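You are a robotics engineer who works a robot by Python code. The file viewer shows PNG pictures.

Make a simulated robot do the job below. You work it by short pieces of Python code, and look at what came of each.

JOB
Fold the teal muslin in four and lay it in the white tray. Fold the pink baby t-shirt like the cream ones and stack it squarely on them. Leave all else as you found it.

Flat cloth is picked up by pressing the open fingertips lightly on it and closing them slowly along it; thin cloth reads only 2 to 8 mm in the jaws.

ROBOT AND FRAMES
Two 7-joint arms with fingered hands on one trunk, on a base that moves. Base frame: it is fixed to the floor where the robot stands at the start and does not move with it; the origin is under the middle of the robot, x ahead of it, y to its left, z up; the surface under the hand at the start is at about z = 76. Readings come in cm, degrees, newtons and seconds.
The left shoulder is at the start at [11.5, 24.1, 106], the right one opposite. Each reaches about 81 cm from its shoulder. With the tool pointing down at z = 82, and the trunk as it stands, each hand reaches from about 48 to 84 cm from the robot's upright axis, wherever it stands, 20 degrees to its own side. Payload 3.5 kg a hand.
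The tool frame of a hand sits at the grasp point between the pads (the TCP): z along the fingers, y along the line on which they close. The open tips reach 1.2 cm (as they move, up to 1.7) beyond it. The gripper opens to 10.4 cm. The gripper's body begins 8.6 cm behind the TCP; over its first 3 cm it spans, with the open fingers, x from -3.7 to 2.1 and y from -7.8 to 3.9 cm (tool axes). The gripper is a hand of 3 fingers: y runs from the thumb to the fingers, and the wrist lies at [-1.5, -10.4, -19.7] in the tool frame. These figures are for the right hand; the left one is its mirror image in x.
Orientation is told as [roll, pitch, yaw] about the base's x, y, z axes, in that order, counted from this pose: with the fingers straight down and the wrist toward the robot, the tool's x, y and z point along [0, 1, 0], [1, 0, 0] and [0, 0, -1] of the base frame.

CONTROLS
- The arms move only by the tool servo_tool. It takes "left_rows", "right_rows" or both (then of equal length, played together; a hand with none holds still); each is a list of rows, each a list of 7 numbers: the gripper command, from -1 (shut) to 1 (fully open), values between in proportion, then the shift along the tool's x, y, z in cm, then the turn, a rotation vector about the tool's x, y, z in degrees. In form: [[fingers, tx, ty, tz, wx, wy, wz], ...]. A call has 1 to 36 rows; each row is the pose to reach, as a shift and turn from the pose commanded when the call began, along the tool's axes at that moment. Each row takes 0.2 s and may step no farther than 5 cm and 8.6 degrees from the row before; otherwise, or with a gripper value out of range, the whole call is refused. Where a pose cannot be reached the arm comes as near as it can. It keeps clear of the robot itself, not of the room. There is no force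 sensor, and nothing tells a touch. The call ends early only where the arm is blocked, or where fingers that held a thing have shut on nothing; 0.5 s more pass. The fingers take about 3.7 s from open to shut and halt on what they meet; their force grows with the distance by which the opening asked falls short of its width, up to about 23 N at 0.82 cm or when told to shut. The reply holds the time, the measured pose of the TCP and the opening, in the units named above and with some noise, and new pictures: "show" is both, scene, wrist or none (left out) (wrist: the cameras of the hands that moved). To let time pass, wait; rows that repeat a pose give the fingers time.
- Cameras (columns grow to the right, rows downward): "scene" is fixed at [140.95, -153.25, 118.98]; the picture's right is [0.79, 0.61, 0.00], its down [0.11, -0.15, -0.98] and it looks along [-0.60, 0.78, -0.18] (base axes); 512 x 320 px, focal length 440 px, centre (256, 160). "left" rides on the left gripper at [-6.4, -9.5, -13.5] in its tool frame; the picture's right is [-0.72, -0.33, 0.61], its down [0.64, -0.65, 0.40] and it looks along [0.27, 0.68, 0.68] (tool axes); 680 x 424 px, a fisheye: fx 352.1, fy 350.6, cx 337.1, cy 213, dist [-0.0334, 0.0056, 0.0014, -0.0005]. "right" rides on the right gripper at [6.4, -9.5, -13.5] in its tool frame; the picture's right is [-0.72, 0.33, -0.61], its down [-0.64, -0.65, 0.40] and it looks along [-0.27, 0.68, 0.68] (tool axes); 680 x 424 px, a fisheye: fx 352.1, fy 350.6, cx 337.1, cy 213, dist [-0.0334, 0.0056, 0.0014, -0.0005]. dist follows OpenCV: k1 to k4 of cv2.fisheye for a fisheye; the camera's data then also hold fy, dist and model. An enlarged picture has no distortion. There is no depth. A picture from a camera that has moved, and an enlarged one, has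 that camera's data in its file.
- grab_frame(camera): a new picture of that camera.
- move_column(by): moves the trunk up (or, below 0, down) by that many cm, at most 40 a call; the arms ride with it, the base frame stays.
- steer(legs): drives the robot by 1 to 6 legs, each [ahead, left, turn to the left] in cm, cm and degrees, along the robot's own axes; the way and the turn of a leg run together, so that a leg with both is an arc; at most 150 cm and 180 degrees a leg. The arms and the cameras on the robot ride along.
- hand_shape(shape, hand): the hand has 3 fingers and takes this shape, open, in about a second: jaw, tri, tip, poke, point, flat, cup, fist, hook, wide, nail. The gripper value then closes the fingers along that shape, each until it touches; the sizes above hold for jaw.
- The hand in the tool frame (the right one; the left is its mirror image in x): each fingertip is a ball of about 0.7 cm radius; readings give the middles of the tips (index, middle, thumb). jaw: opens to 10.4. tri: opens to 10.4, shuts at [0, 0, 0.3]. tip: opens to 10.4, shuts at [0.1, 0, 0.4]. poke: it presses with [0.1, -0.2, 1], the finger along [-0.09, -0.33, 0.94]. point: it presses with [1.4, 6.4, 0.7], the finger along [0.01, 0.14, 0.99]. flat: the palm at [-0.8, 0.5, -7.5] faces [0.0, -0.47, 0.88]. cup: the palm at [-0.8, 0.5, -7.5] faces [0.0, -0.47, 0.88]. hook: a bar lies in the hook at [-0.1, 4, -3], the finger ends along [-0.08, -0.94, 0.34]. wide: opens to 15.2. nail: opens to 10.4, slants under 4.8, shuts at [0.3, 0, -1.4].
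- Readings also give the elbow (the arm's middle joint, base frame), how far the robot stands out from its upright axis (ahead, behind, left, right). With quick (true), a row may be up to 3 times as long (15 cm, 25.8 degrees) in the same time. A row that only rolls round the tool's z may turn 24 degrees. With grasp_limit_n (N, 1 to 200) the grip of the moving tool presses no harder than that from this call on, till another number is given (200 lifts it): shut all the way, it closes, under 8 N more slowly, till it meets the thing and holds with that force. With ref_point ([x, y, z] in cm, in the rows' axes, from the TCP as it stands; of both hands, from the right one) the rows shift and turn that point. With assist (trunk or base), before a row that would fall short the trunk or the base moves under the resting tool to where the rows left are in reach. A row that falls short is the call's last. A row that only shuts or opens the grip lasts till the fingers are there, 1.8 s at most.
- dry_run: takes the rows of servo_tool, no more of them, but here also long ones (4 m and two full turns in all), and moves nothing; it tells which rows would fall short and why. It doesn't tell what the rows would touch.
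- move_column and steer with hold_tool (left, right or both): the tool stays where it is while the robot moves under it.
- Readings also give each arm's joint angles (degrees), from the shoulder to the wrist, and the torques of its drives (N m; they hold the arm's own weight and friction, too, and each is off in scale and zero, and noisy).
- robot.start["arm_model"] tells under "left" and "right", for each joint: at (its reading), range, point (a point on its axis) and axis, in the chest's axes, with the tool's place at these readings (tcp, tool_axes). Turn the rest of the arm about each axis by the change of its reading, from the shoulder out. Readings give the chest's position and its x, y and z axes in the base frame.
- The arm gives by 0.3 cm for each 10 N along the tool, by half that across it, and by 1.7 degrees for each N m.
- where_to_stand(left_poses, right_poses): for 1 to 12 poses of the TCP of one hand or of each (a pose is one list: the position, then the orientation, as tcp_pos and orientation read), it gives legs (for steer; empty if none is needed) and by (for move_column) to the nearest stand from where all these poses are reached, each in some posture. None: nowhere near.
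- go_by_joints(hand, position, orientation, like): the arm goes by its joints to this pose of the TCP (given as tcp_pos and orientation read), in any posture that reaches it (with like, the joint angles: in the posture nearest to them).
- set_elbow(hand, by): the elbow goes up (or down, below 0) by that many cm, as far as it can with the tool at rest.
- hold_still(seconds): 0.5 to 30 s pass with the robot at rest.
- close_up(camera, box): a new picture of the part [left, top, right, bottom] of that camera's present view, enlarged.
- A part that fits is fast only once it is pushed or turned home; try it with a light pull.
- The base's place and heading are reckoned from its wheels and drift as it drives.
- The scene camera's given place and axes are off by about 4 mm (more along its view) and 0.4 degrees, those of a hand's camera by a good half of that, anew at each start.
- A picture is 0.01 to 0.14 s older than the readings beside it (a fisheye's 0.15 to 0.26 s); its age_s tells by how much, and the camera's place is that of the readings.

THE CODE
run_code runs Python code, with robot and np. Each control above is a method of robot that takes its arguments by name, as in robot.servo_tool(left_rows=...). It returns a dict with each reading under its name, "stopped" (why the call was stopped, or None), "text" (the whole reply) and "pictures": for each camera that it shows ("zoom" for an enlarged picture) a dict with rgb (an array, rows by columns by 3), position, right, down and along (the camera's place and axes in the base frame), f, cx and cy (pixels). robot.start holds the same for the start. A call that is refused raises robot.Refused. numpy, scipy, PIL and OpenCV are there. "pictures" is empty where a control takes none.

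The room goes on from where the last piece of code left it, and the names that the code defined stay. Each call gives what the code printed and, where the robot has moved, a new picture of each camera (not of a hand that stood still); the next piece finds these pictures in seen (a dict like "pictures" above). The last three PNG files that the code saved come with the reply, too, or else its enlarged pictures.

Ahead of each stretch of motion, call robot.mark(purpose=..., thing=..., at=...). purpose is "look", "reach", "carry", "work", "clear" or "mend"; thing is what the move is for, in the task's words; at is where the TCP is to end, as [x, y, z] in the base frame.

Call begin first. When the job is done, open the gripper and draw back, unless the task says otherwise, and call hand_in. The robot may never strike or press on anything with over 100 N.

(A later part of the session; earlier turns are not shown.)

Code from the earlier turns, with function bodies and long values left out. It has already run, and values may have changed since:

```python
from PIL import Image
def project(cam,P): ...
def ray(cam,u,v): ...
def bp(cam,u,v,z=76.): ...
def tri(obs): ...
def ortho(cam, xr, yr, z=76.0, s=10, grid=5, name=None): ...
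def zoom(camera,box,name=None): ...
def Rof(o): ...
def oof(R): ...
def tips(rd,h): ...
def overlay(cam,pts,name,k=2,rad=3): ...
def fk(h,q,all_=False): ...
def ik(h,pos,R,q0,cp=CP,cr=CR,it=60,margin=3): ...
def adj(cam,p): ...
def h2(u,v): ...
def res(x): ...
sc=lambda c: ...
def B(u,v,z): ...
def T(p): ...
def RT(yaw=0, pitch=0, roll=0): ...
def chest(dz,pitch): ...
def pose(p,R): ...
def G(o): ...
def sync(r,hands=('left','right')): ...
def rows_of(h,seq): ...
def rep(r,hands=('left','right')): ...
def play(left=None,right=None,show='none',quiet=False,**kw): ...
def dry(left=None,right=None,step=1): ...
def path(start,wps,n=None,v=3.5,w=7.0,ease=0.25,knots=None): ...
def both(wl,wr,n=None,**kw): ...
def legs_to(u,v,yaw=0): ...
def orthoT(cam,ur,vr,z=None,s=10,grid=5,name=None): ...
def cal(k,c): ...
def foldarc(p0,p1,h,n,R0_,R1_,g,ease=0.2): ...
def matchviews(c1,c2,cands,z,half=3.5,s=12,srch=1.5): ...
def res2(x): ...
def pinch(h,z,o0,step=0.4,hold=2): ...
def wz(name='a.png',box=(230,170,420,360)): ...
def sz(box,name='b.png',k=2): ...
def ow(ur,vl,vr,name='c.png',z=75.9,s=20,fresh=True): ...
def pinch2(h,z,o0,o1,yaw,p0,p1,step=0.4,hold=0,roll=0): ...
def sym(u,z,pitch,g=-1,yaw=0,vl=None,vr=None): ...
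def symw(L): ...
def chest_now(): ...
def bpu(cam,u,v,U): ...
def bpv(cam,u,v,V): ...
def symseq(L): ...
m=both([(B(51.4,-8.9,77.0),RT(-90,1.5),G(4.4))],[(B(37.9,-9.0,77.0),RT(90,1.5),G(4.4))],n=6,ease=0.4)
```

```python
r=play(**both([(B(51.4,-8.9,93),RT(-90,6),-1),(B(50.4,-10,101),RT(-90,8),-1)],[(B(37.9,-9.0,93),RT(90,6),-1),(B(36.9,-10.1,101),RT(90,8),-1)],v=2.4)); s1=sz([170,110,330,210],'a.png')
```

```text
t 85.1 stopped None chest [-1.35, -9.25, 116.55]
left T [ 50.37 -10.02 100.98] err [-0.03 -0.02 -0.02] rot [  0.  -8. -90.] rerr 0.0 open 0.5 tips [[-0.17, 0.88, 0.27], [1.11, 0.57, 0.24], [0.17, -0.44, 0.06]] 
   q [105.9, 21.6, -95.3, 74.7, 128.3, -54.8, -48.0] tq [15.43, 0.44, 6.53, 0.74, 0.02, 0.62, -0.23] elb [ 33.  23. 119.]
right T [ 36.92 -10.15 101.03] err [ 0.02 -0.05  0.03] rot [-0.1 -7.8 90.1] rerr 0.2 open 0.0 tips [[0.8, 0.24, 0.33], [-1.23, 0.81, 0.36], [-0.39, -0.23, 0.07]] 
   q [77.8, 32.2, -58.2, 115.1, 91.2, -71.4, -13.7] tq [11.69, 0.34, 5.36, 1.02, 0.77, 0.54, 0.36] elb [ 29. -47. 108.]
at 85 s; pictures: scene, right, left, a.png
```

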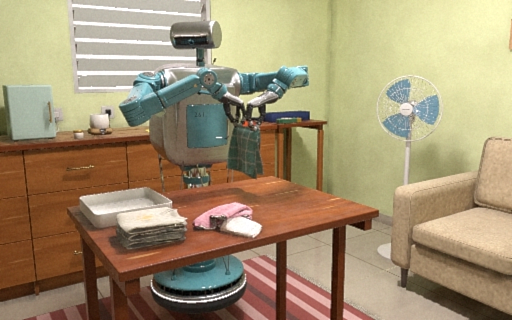

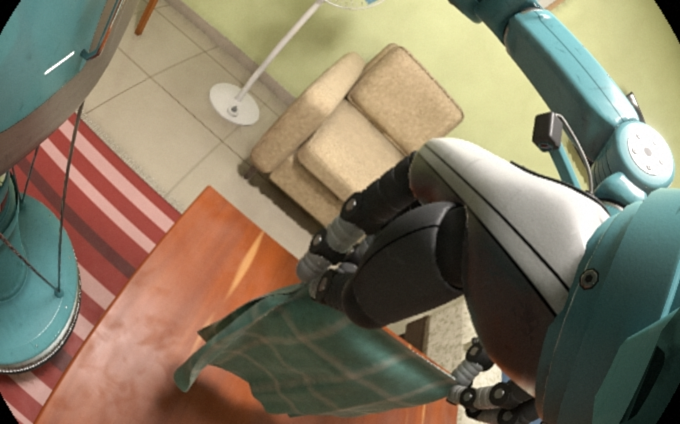

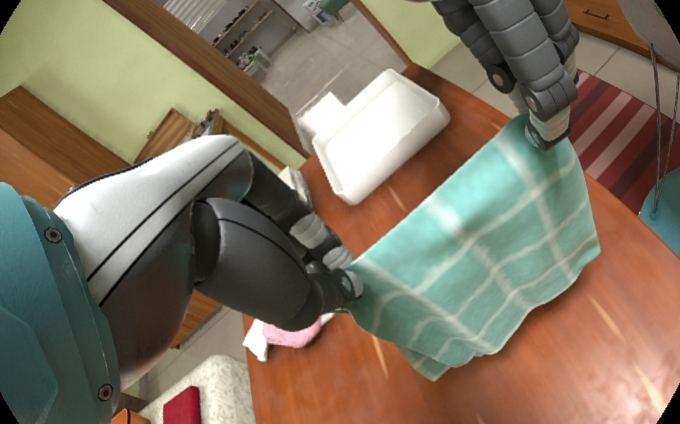

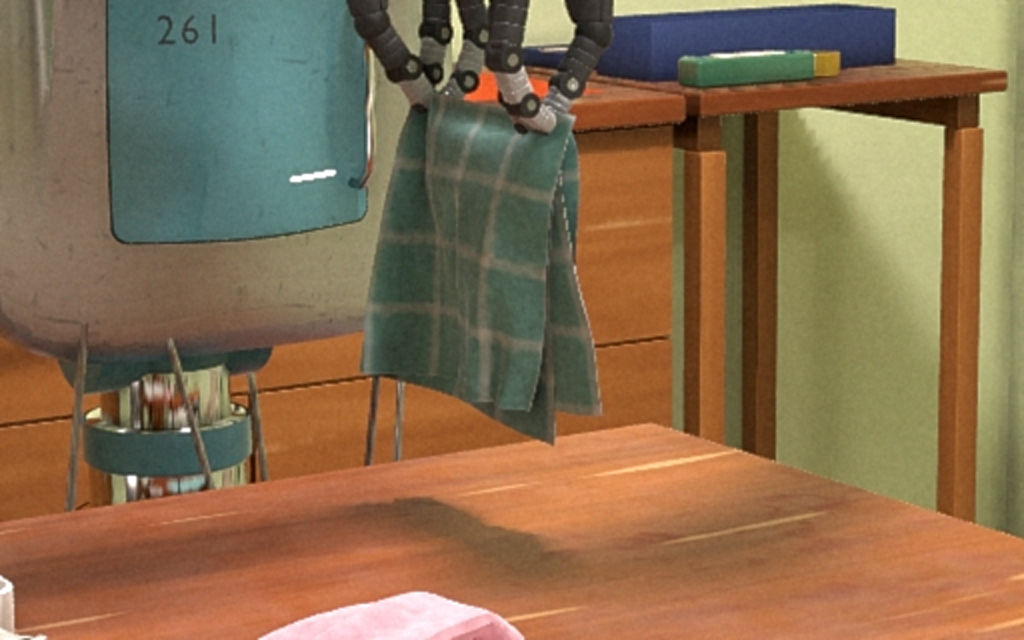

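```python
a=zoom('right',[260,220,380,340]); b=zoom('left',[480,70,600,190]); Image.fromarray(np.hstack([a['rgb'],b['rgb']])).save('a.png')
s1=sz([222,108,282,146],'b.png')
a=zoom('right',[150,250,420,424]); b=zoom('left',[320,130,620,400]); Image.fromarray(np.hstack([a['rgb'],b['rgb']])).save('c.png')
```

```text
at 87 s; pictures: a.png, b.png, c.png
```

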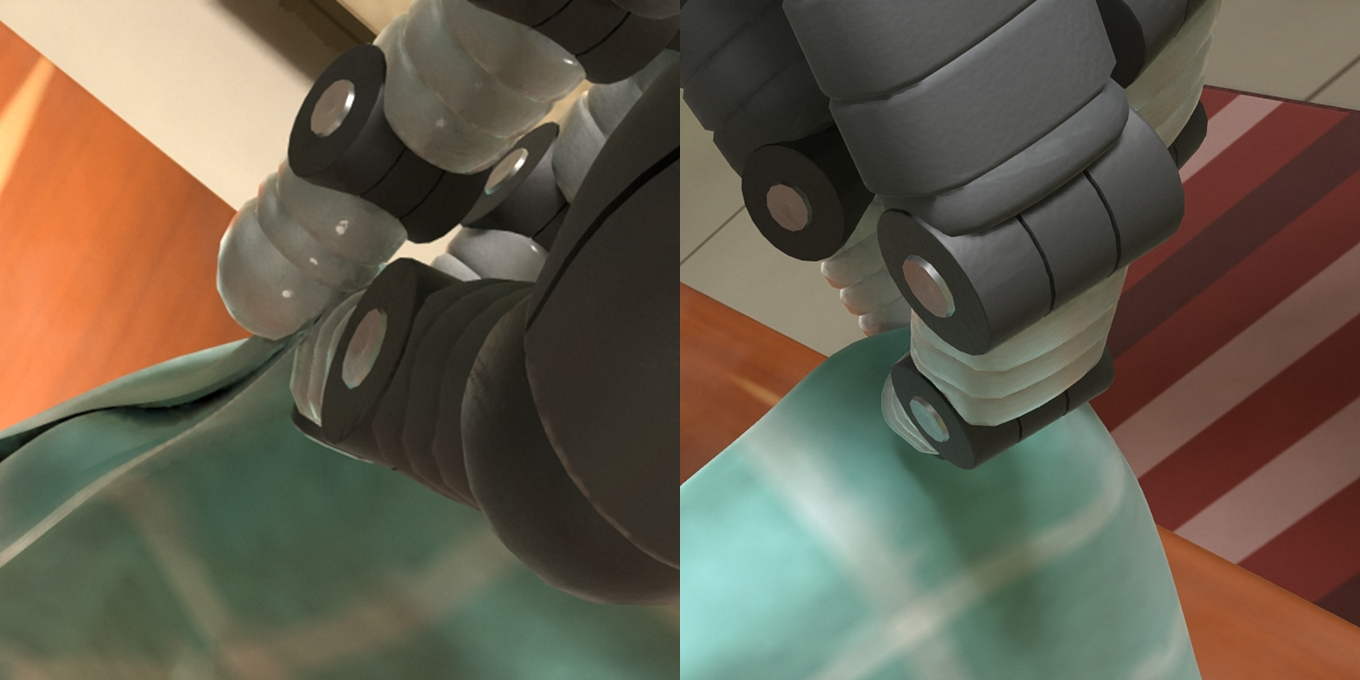

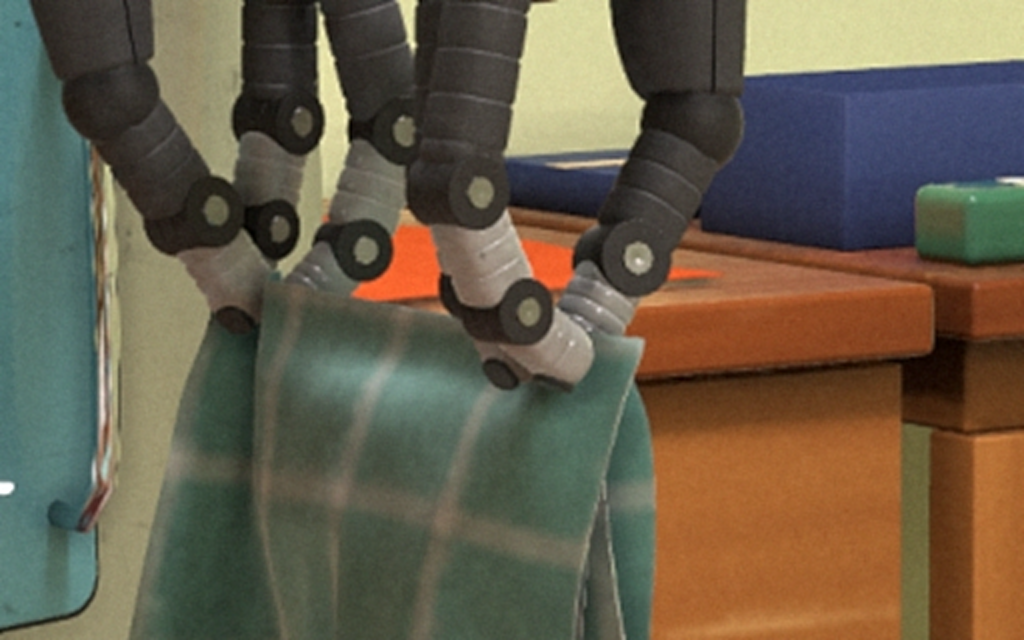

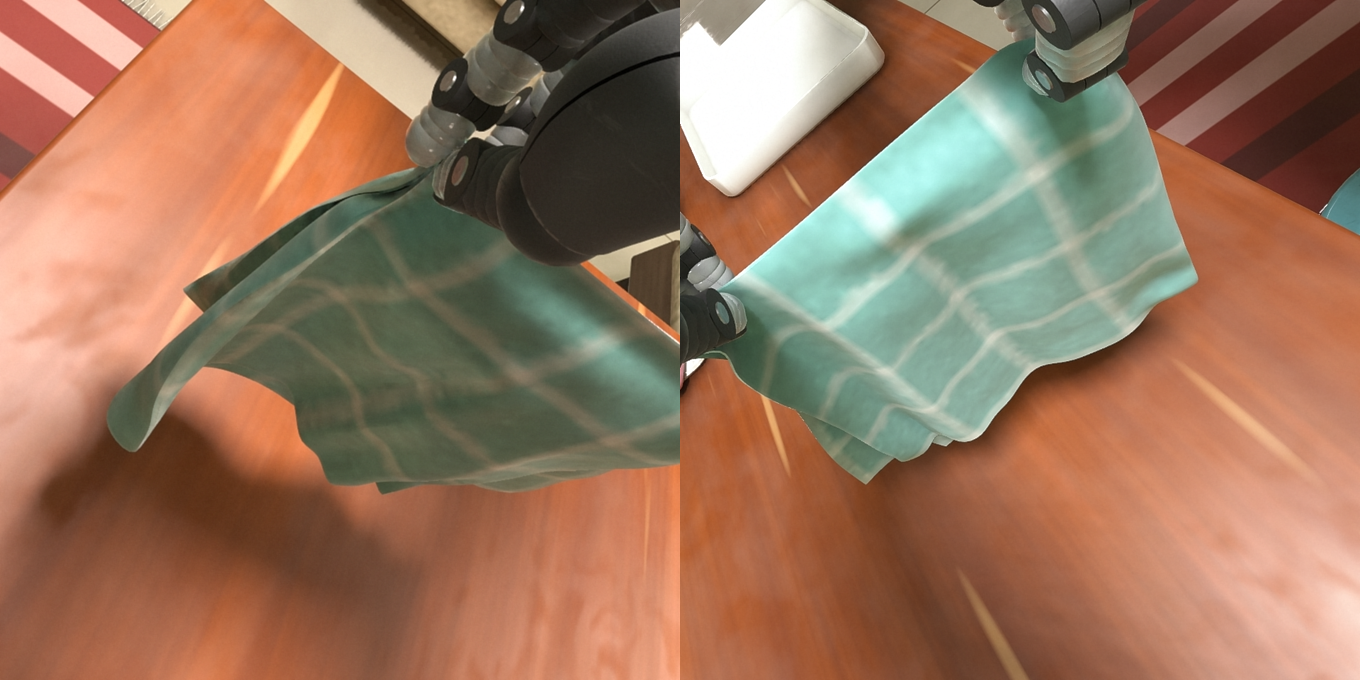

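```python
robot.mark(purpose='carry',thing='folded teal muslin to the white tray',at=list(B(39.3,-51,78.5)))
lg=legs_to(-1.1,-60); print(lg)
r=robot.steer(legs=lg); sync(r); rep(r); print(r['robot x, y, heading'], T(r['robot x, y, heading'][:2]+[0]))
s1=sz([60,100,220,240],'a.png'); cl_,cr_=ow((28,64),(-76,-40),(-76,-40),s=14,z=80.6)
```

```text
[[2.414992808040118, -50.743257993040245, -0.3000000000000007]]
t 89.8 stopped None chest [-15.8, -58.78, 116.55]
left T [ 53.55 -61.71 100.95] err [0. 0. 0.] rot [  0.   -8.  -90.2] rerr 0.0 open 0.5 tips [[-0.17, 0.88, 0.27], [1.11, 0.57, 0.24], [0.17, -0.44, 0.06]] 
   q [105.9, 21.6, -95.3, 74.7, 128.3, -54.8, -48.1] tq [14.86, 0.64, 6.18, 0.77, 0.04, 0.73, -0.19] elb [ 36. -28. 119.]
right T [ 40.11 -61.76 100.97] err [0. 0. 0.] rot [-0.1 -7.8 89.9] rerr 0.0 open 0.0 tips [[0.8, 0.24, 0.33], [-1.23, 0.81, 0.36], [-0.39, -0.23, 0.07]] 
   q [77.7, 32.2, -58.3, 115.0, 91.2, -71.4, -13.7] tq [12.1, -0.13, 5.34, 0.59, 0.69, 0.45, 0.33] elb [ 32. -99. 108.]
[-21.1, -56.65, -19.7] [ -0.66308104 -60.44826568   0.        ]
at 91 s; pictures: scene, right, left, a.png, c.png
```

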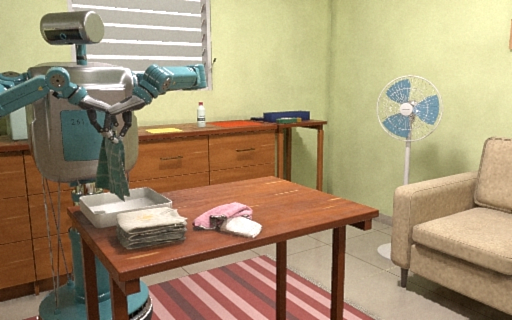

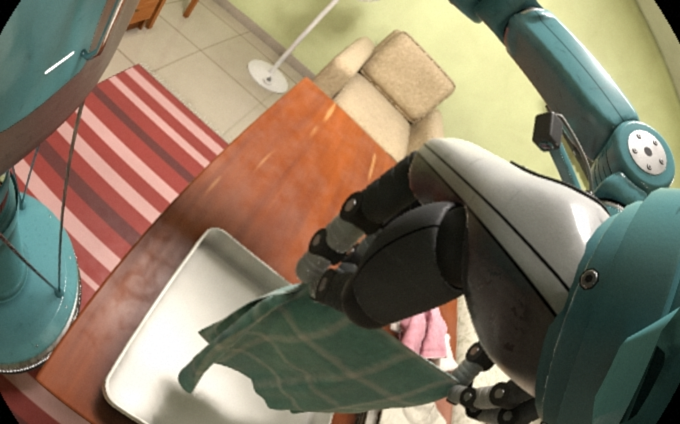

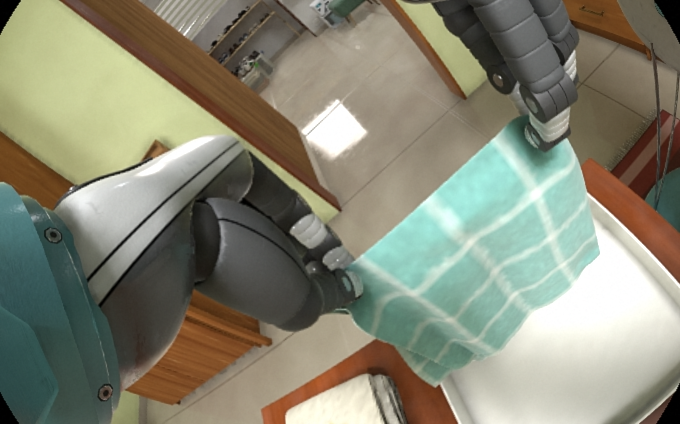

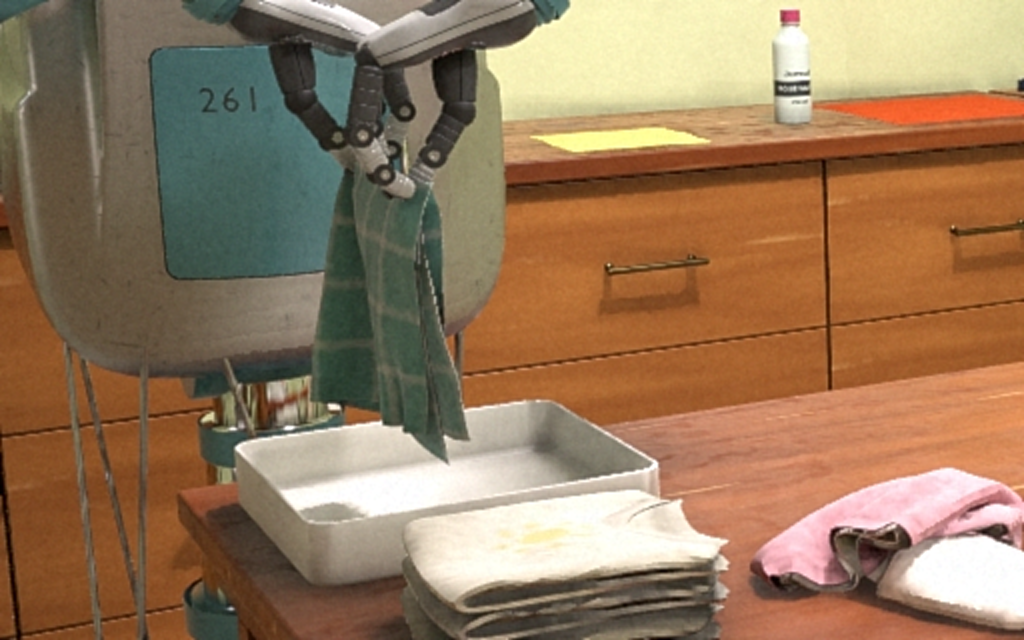

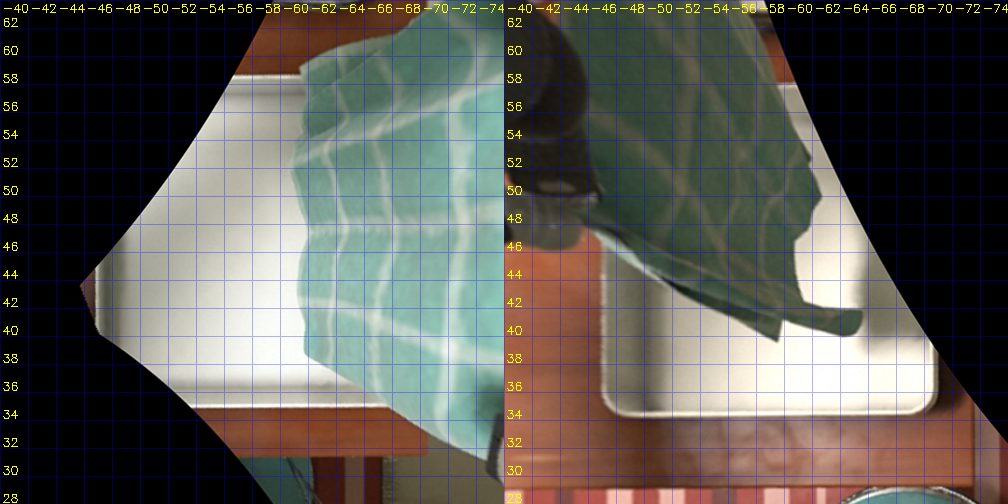

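```python
def pr(v,z,pl=0,pr_=0,g=-1,du=0): return (B(51.75+du,v,z),RT(-90,pl),g),(B(38.3+du,v-0.05,z),RT(90,pr_),g)
m=both(*symw([pr(-65,97.5,7,7),pr(-68.0,95.2,6,6),pr(-67,93.6,6,5),pr(-63,89.8,5,3),pr(-60,86.8,4,2)]),v=1.5)
d=dry(left=m['left']+[pr(-52,78.5)[0]],right=m['right']+[pr(-52,78.5)[1]])
if 'every row' in d['text']:
    r=play(**m); s1=sz([70,150,190,225],'a.png'); cl_,cr_=ow((28,64),(-76,-40),(-76,-40),s=14,z=76.4)
```

```text
every row is in reach
left fingertips at the last pose, as now bent (base frame): [[30.6, -67.3, 78.2], [31.9, -67.4, 78.3], [31.3, -66.1, 78.4]]
right fingertips at the last pose, as now bent (base frame): [[17.7, -61.5, 78.2], [19.9, -61.7, 78.1], [18.7, -62.3, 78.4]]
t 96.4 stopped None chest [-15.85, -58.86, 116.59]
left T [ 51.72 -60.12  86.84] err [-0.03 -0.12  0.04] rot [ -0.1  -4.2 -89.9] rerr 0.2 open 0.47 tips [[-0.17, 0.88, 0.27], [1.09, 0.46, 0.17], [0.17, -0.44, 0.06]] 
   q [94.0, 22.7, -102.1, 77.7, 120.3, -44.0, -51.3] tq [15.05, 0.99, 5.96, 1.56, 0.03, 0.57, -0.19] elb [ 36. -28. 113.]
right T [ 38.3  -60.16  86.84] err [ 0.   -0.11  0.04] rot [ 0.3 -2.  90. ] rerr 0.3 open 0.0 tips [[0.8, 0.24, 0.33], [-1.23, 0.81, 0.36], [-0.39, -0.23, 0.07]] 
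   q [64.2, 28.9, -68.9, 112.6, 73.2, -65.5, -16.4] tq [11.31, -0.29, 4.79, 2.07, 0.57, 0.49, 0.27] elb [ 30. -97. 101.]
at 97 s; pictures: scene, right, left, a.png, c.png
```

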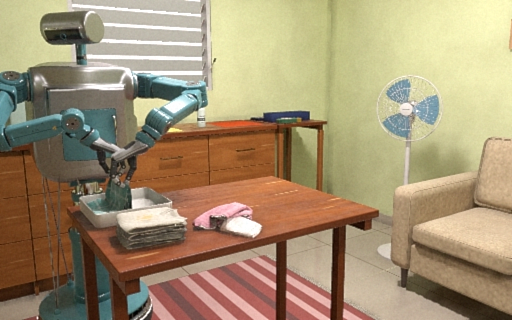

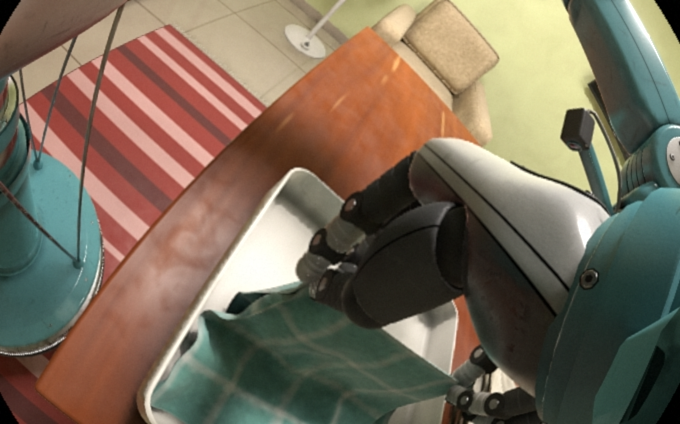

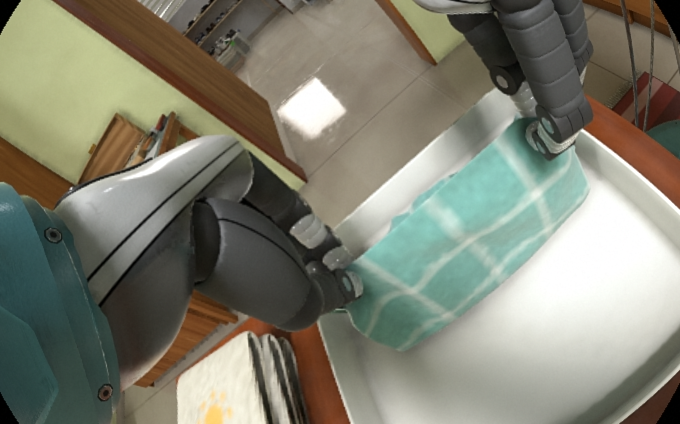

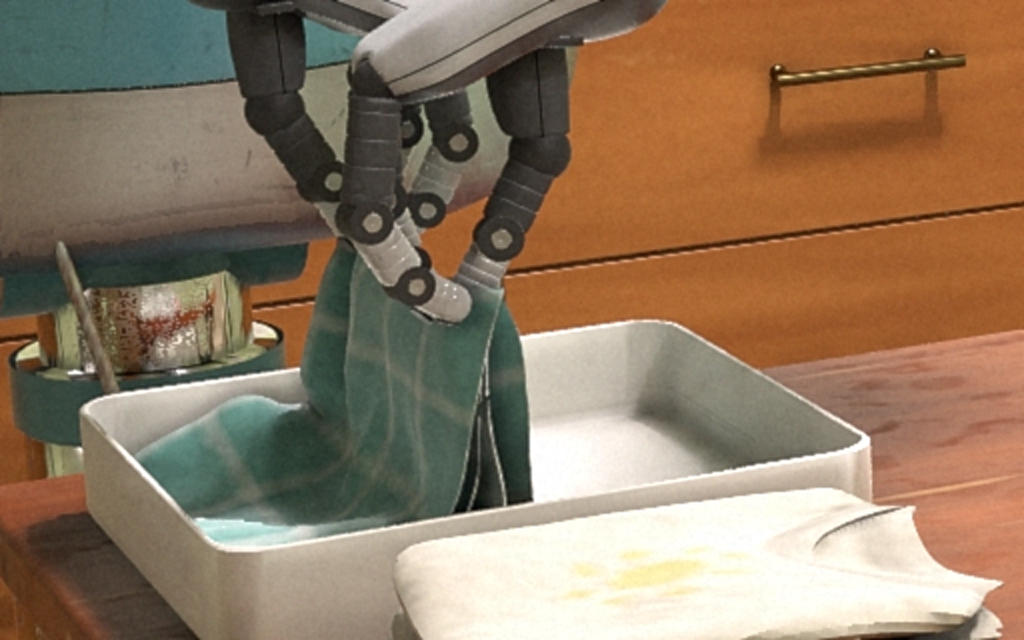

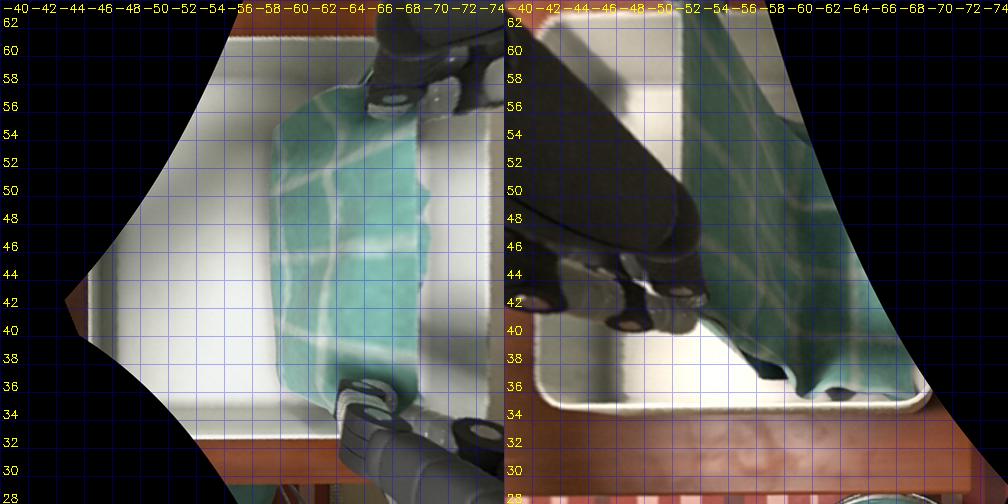

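```python
m=both(*symw([pr(-55.2,82.4,2,1,du=0.8),pr(-52.3,79.0,0,0,du=1.1)]),v=1.5)
r=play(**m); s1=sz([70,150,190,225],'a.png'); cl_,cr_=ow((28,64),(-76,-40),(-76,-40),s=14,z=76.6)
```

```text
t 100.2 stopped None chest [-15.84, -58.87, 116.54]
left T [ 52.86 -52.4   79.  ] err [ 0.01 -0.1   0.  ] rot [  0.2  -0.2 -90. ] rerr 0.3 open 0.47 tips [[-0.17, 0.88, 0.27], [1.09, 0.46, 0.17], [0.17, -0.44, 0.06]] 
   q [85.8, 27.3, -102.2, 70.6, 119.9, -46.1, -64.4] tq [14.94, 1.25, 5.38, 2.09, -0.03, 0.49, -0.18] elb [ 34. -25. 109.]
right T [ 39.42 -52.42  79.  ] err [ 0.02 -0.07  0.  ] rot [-0.1 -0.3 90.1] rerr 0.3 open 0.0 tips [[0.8, 0.24, 0.33], [-1.23, 0.81, 0.36], [-0.39, -0.23, 0.07]] 
   q [60.3, 13.3, -75.5, 93.4, 64.0, -59.6, -19.5] tq [10.65, -1.83, 4.54, 3.25, 0.64, 0.39, 0.32] elb [ 31. -89.  98.]
at 100 s; pictures: scene, right, left, a.png, c.png
```

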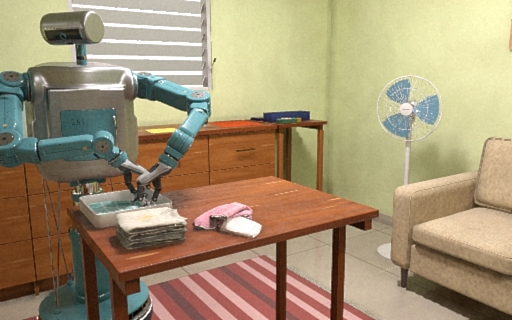

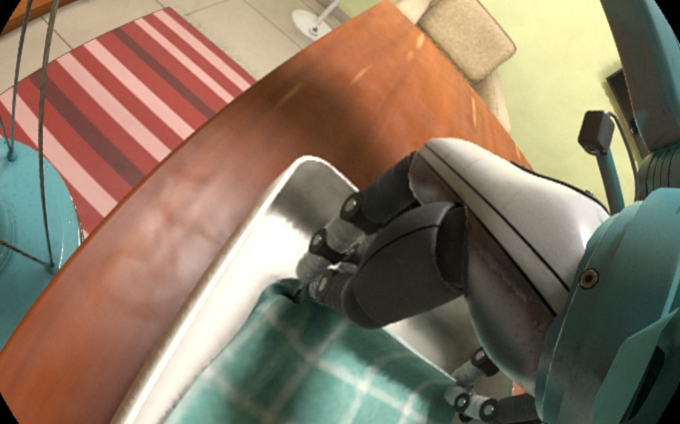

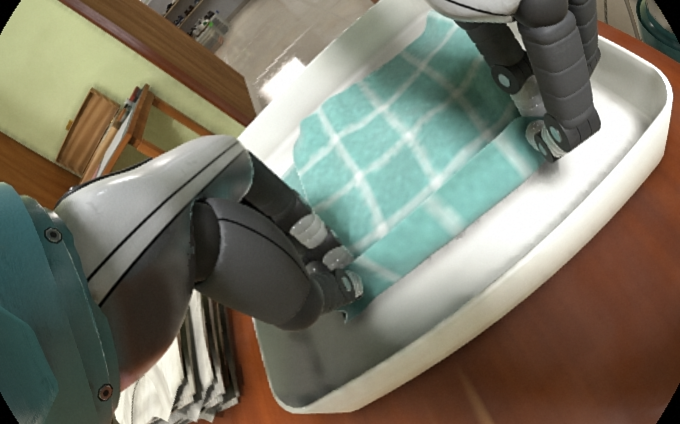

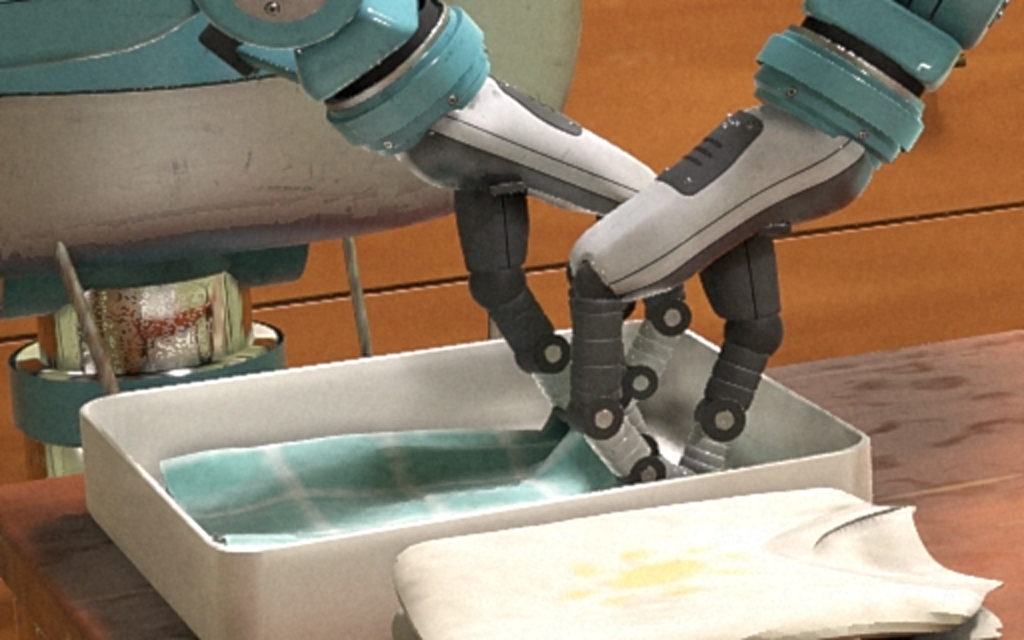

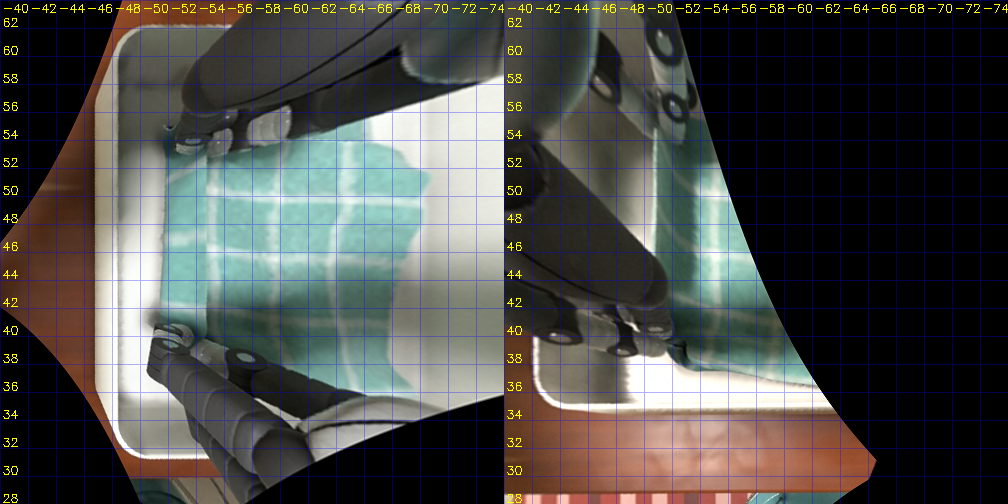

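```python
a=zoom('left',[260,70,400,210]); b=zoom('left',[370,0,510,140]); Image.fromarray(np.hstack([a['rgb'],b['rgb']])).save('a.png')
a=zoom('right',[150,260,330,424]); b=zoom('left',[300,220,440,360]); Image.fromarray(np.hstack([a['rgb'],b['rgb']])).save('b.png')
```

```text
at 100 s; pictures: a.png, b.png
```

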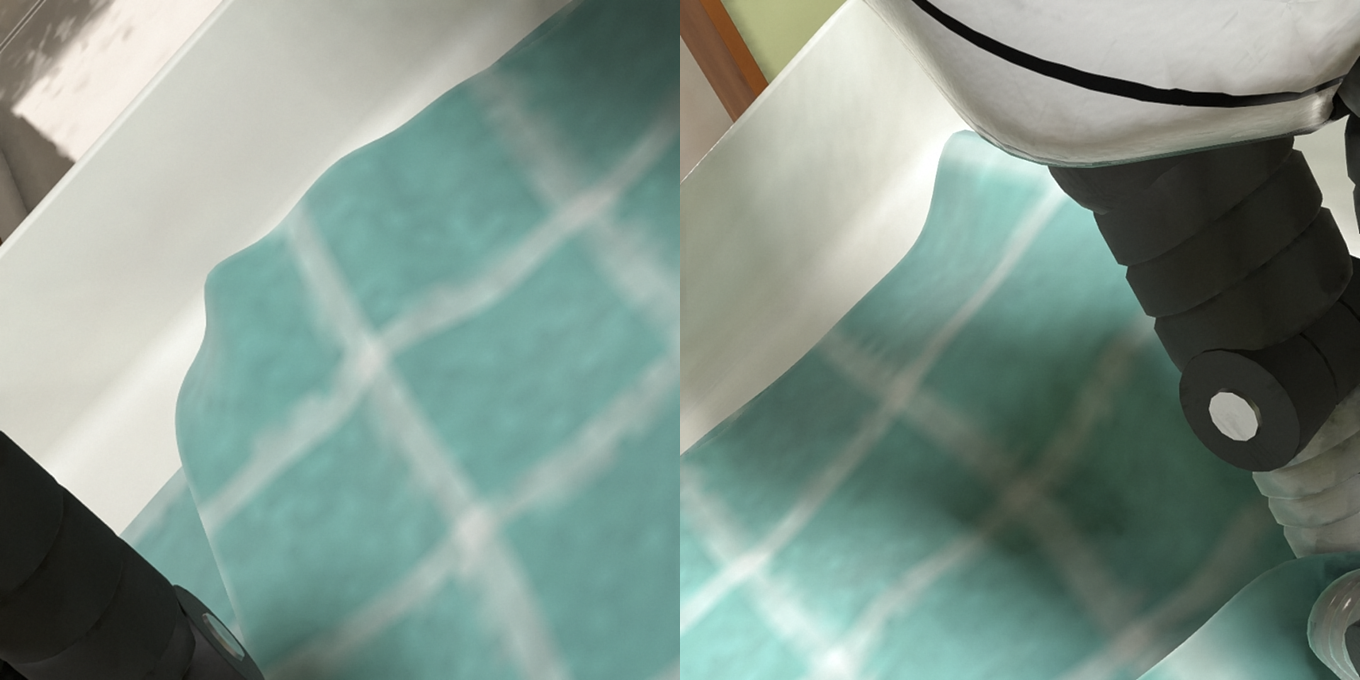

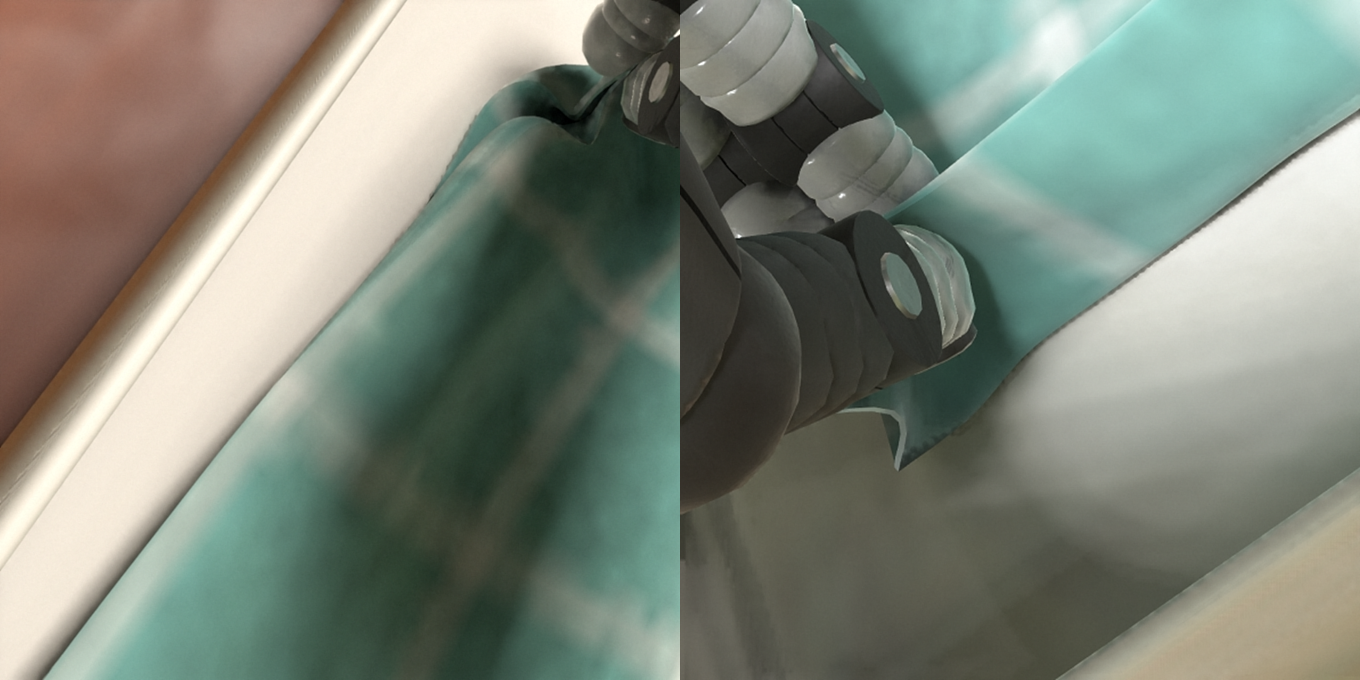

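```python
m=both(*symw([pr(-51.2,78.1,10,-12,du=1.1)]),n=5)
o=symseq([pr(-51.4,78.15,10,-12,G(0.9),1.1),pr(-51.6,78.2,10,-12,G(1.4),1.1),pr(-51.8,78.3,10,-12,G(1.9),1.1),pr(-51.9,78.8,10,-12,G(2.3),1.1),pr(-51.7,80.0,9,-11,G(2.3),1.1)])
w=symw([pr(-51.2,84,6,-6,G(2.6),1.1),pr(-50,90,4,0,G(3),1.1)])
robot.mark(purpose='clear',thing='teal muslin',at=list(B(39.4,-50,90)))
r=play(left=m['left']+o['left']+path(o['left'][-1],w[0],n=6),right=m['right']+o['right']+path(o['right'][-1],w[1],n=6)); s1=sz([70,170,190,245],'a.png'); cl_,cr_=ow((28,64),(-76,-40),(-76,-40),s=14,z=76.8)
```

```text
t 103.8 stopped None chest [-15.82, -58.87, 116.52]
left T [ 52.85 -50.08  90.05] err [-0.   -0.08  0.05] rot [ -0.1  -4.  -90. ] rerr 0.1 open 2.94 tips [[-0.52, 2.16, 0.42], [1.01, 2.23, 0.39], [-0.02, -2.28, 0.32]] 
   q [95.9, 36.4, -98.4, 80.8, 124.3, -53.6, -60.1] tq [14.1, -0.13, 5.74, 1.92, 0.42, 0.03, -0.15] elb [ 33. -21. 114.]
right T [ 39.44 -50.15  90.06] err [ 0.04 -0.1   0.06] rot [ 0.1 -0.1 90. ] rerr 0.1 open 2.76 tips [[0.58, 2.15, 0.46], [-1.12, 2.07, 0.39], [-0.04, -2.24, 0.24]] 
   q [70.7, 8.8, -69.8, 98.6, 69.1, -71.1, -9.6] tq [12.76, -2.04, 5.64, 1.58, 0.25, 0.52, 0.22] elb [ 34. -87. 103.]
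at 104 s; pictures: scene, right, left, a.png, c.png
```

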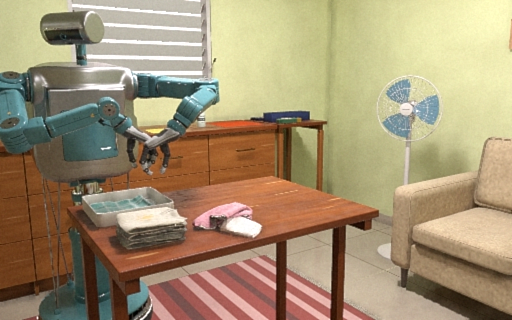

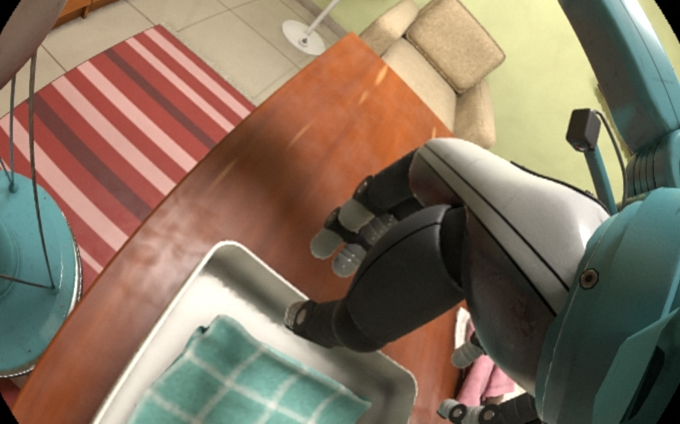

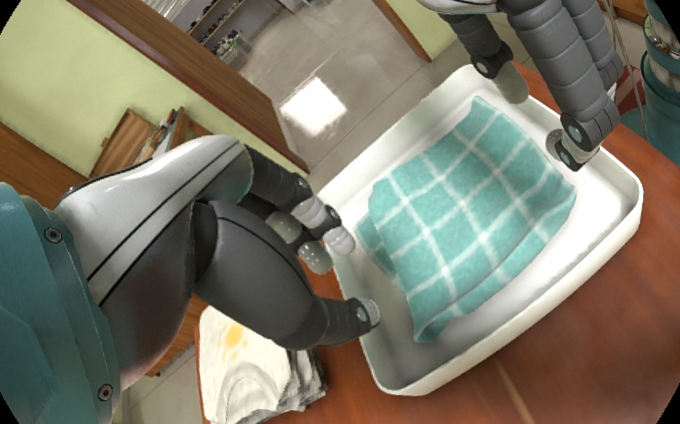

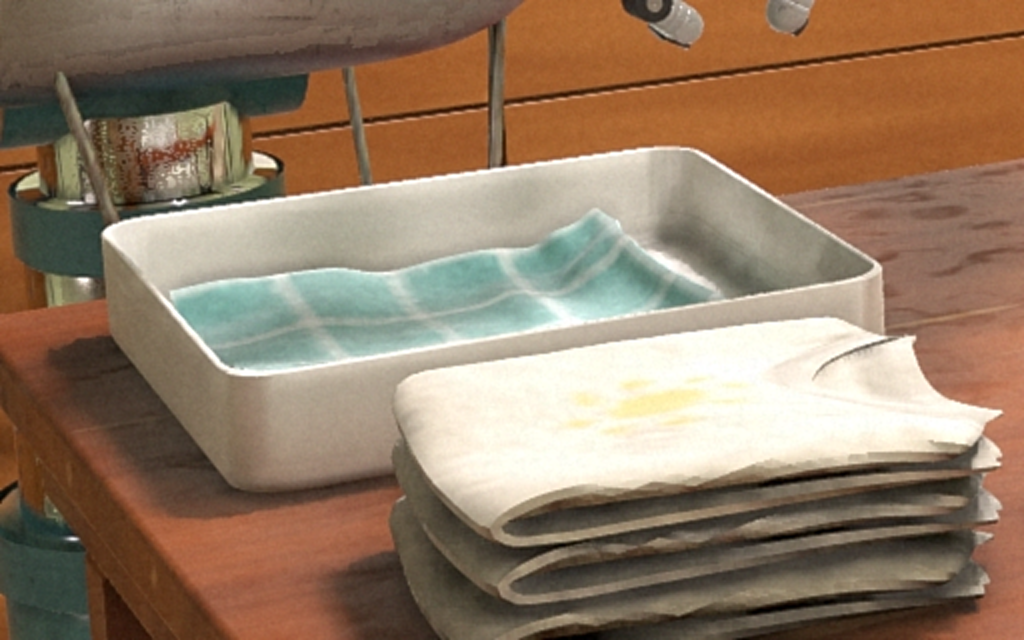

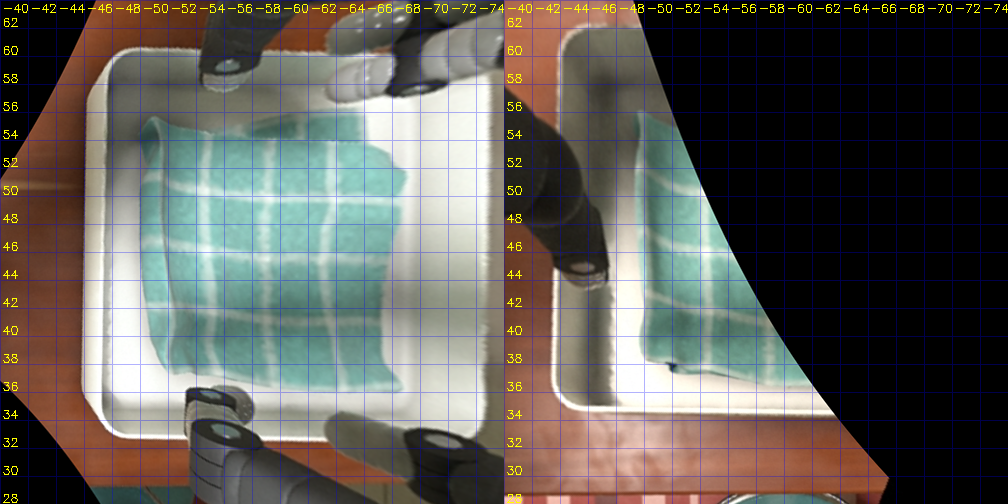

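```python
a=zoom('left',[340,80,600,350]); b=zoom('right',[110,250,400,424]); Image.fromarray(np.hstack([a['rgb'],b['rgb']])).save('a.png')
ta,tb=a,b
```

```text
at 104 s; pictures: a.png
```

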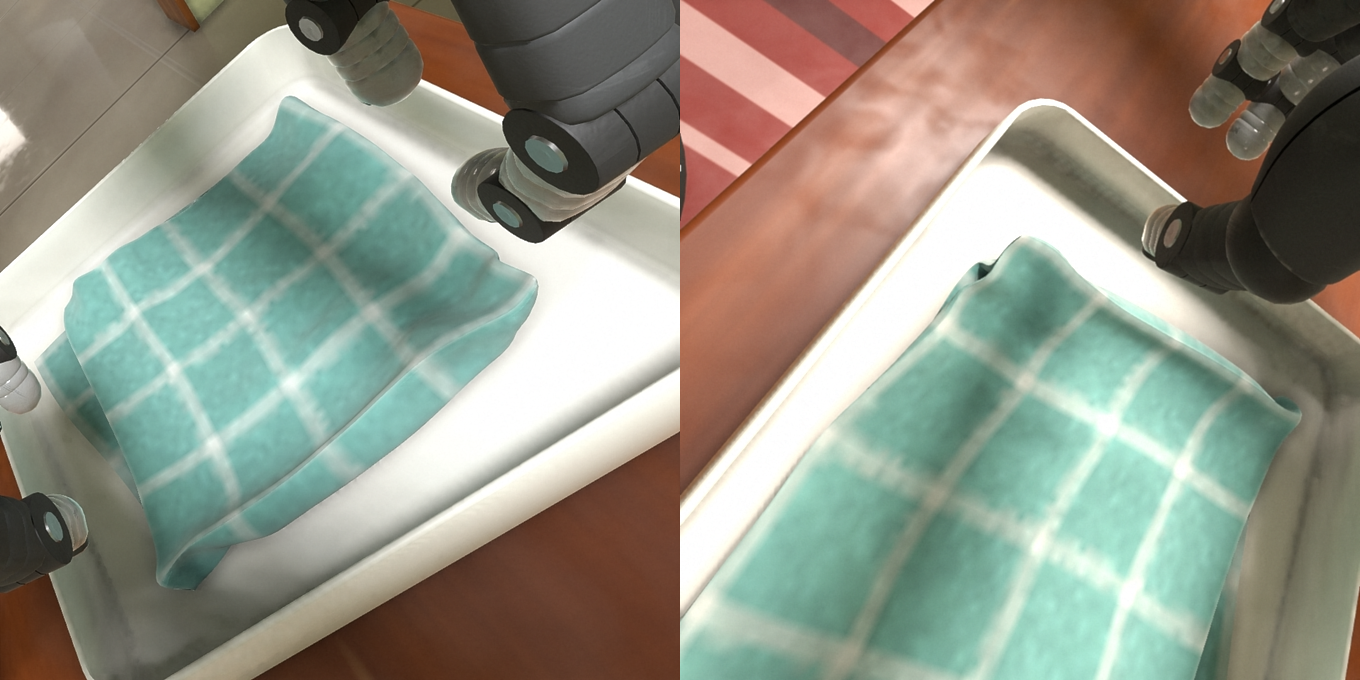

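```python
A,Bc=cal('left',ta),cal('right',tb)
for n,p,q in [('crest near',(533,278),(340,238)),('crest far',(160,575),(618,412)),('x1',(370,312),(345,382)),('x2',(290,382),(425,425)),('x3',(212,444),(502,468)),('y1',(321,253),(255,497)),('y2',(246,316),(358,545)),('y3',(174,372),(450,592))]:
    X,e=tri([(A,*p),(Bc,*q)]); print(n,T(X).round(1),e)
```

```text
crest near [ 38.1 -51.   79.2] [0.09 0.09]
crest far [ 54.7 -50.2  78.6] [0.16 0.16]
x1 [ 41.9 -54.8  77.2] [0.09 0.09]
x2 [ 46.  -54.6  76.9] [0.12 0.12]
x3 [ 50.3 -54.4  76.9] [0.08 0.08]
y1 [ 41.2 -59.1  76.6] [0.1 0.1]
y2 [ 45.6 -58.9  76.7] [0.06 0.06]
y3 [ 49.9 -58.9  76.9] [0.01 0.01]
at 104 s; pictures: none, as the robot has not moved
```

```python
robot.mark(purpose='work',thing='teal muslin: pat the fold flat',at=list(B(39.4,-51,77.8)))
wl=[(B(53.0,-52.3,81.0),RT(-90,-8),G(0.2)),(B(53.0,-51.3,79.0),RT(-90,-8),G(0.2)),(B(53.0,-50.5,77.7),RT(-90,-8),G(0.2))]
wr=[(B(39.2,-53.1,81.4),RT(90,8),G(0.2)),(B(39.2,-52.1,79.3),RT(90,8),G(0.2)),(B(39.2,-51.0,77.7),RT(90,8),G(0.2))]
m=both(wl,wr,n=13,knots=[5,3,3])
r=play(**m); s1=sz([70,170,190,245],'b.png')
m=both([(B(53.0,-50.5,82),RT(-90,-6),G(0.2)),(B(53,-49,90),RT(-88,0),G(2))],[(B(39.2,-51,82),RT(90,6),G(0.2)),(B(39.4,-49,90),RT(88,2),G(2))],n=7)
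robot.mark(purpose='clear',thing='teal muslin',at=list(B(39.4,-49,90)))
r=play(**m); s1=sz([70,170,190,245],'c.png')
ta=zoom('left',[340,80,600,350]); tb=zoom('right',[110,250,400,424]); Image.fromarray(np.hstack([ta['rgb'],tb['rgb']])).save('a.png')
```

```text
t 106.9 stopped None chest [-15.87, -58.87, 116.49]
left T [ 53.05 -50.7   77.85] err [ 0.05 -0.2   0.15] rot [  0.2   8.  -90. ] rerr 0.2 open 0.31 tips [[-0.55, 0.81, 0.4], [1.09, 0.76, 0.45], [0.02, -0.88, 0.34]] 
   q [89.2, 24.6, -108.1, 69.4, 115.8, -47.2, -58.8] tq [12.75, 0.75, 3.79, 1.83, -0.08, -0.07, -0.17] elb [ 35. -27. 110.]
right T [ 39.19 -51.13  77.82] err [-0.01 -0.13  0.12] rot [ 0.2 -8.  90. ] rerr 0.2 open 0.25 tips [[0.65, 0.75, 0.45], [-1.07, 0.82, 0.37], [0.0, -0.92, 0.24]] 
   q [55.0, 14.3, -72.8, 92.0, 65.9, -52.4, -26.3] tq [10.01, -1.47, 3.93, 2.2, 0.08, 0.31, 0.2] elb [ 29. -90.  96.]
t 108.9 stopped None chest [-15.81, -58.87, 116.45]
left T [ 53.01 -49.11  90.01] err [ 0.01 -0.11  0.01] rot [ -0.2   0.2 -88.2] rerr 0.3 open 1.98 tips [[-0.63, 1.62, 0.43], [1.1, 1.65, 0.45], [0.03, -1.8, 0.22]] 
   q [99.1, 36.1, -101.9, 81.7, 122.0, -53.5, -55.6] tq [14.19, -0.26, 5.89, 1.89, 0.35, 0.04, -0.14] elb [ 33. -21. 115.]
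right T [ 39.39 -49.06  90.04] err [-0.01 -0.06  0.04] rot [-0.  -2.1 88.3] rerr 0.3 open 1.92 tips [[0.7, 1.71, 0.4], [-1.08, 1.7, 0.4], [-0.07, -1.82, 0.38]] 
   q [69.5, 8.0, -69.4, 98.9, 66.8, -69.5, -7.7] tq [12.04, -1.63, 5.52, 1.85, 0.16, 0.7, 0.15] elb [ 34. -86. 102.]
at 109 s; pictures: scene, right, left, b.png, c.png, a.png
```

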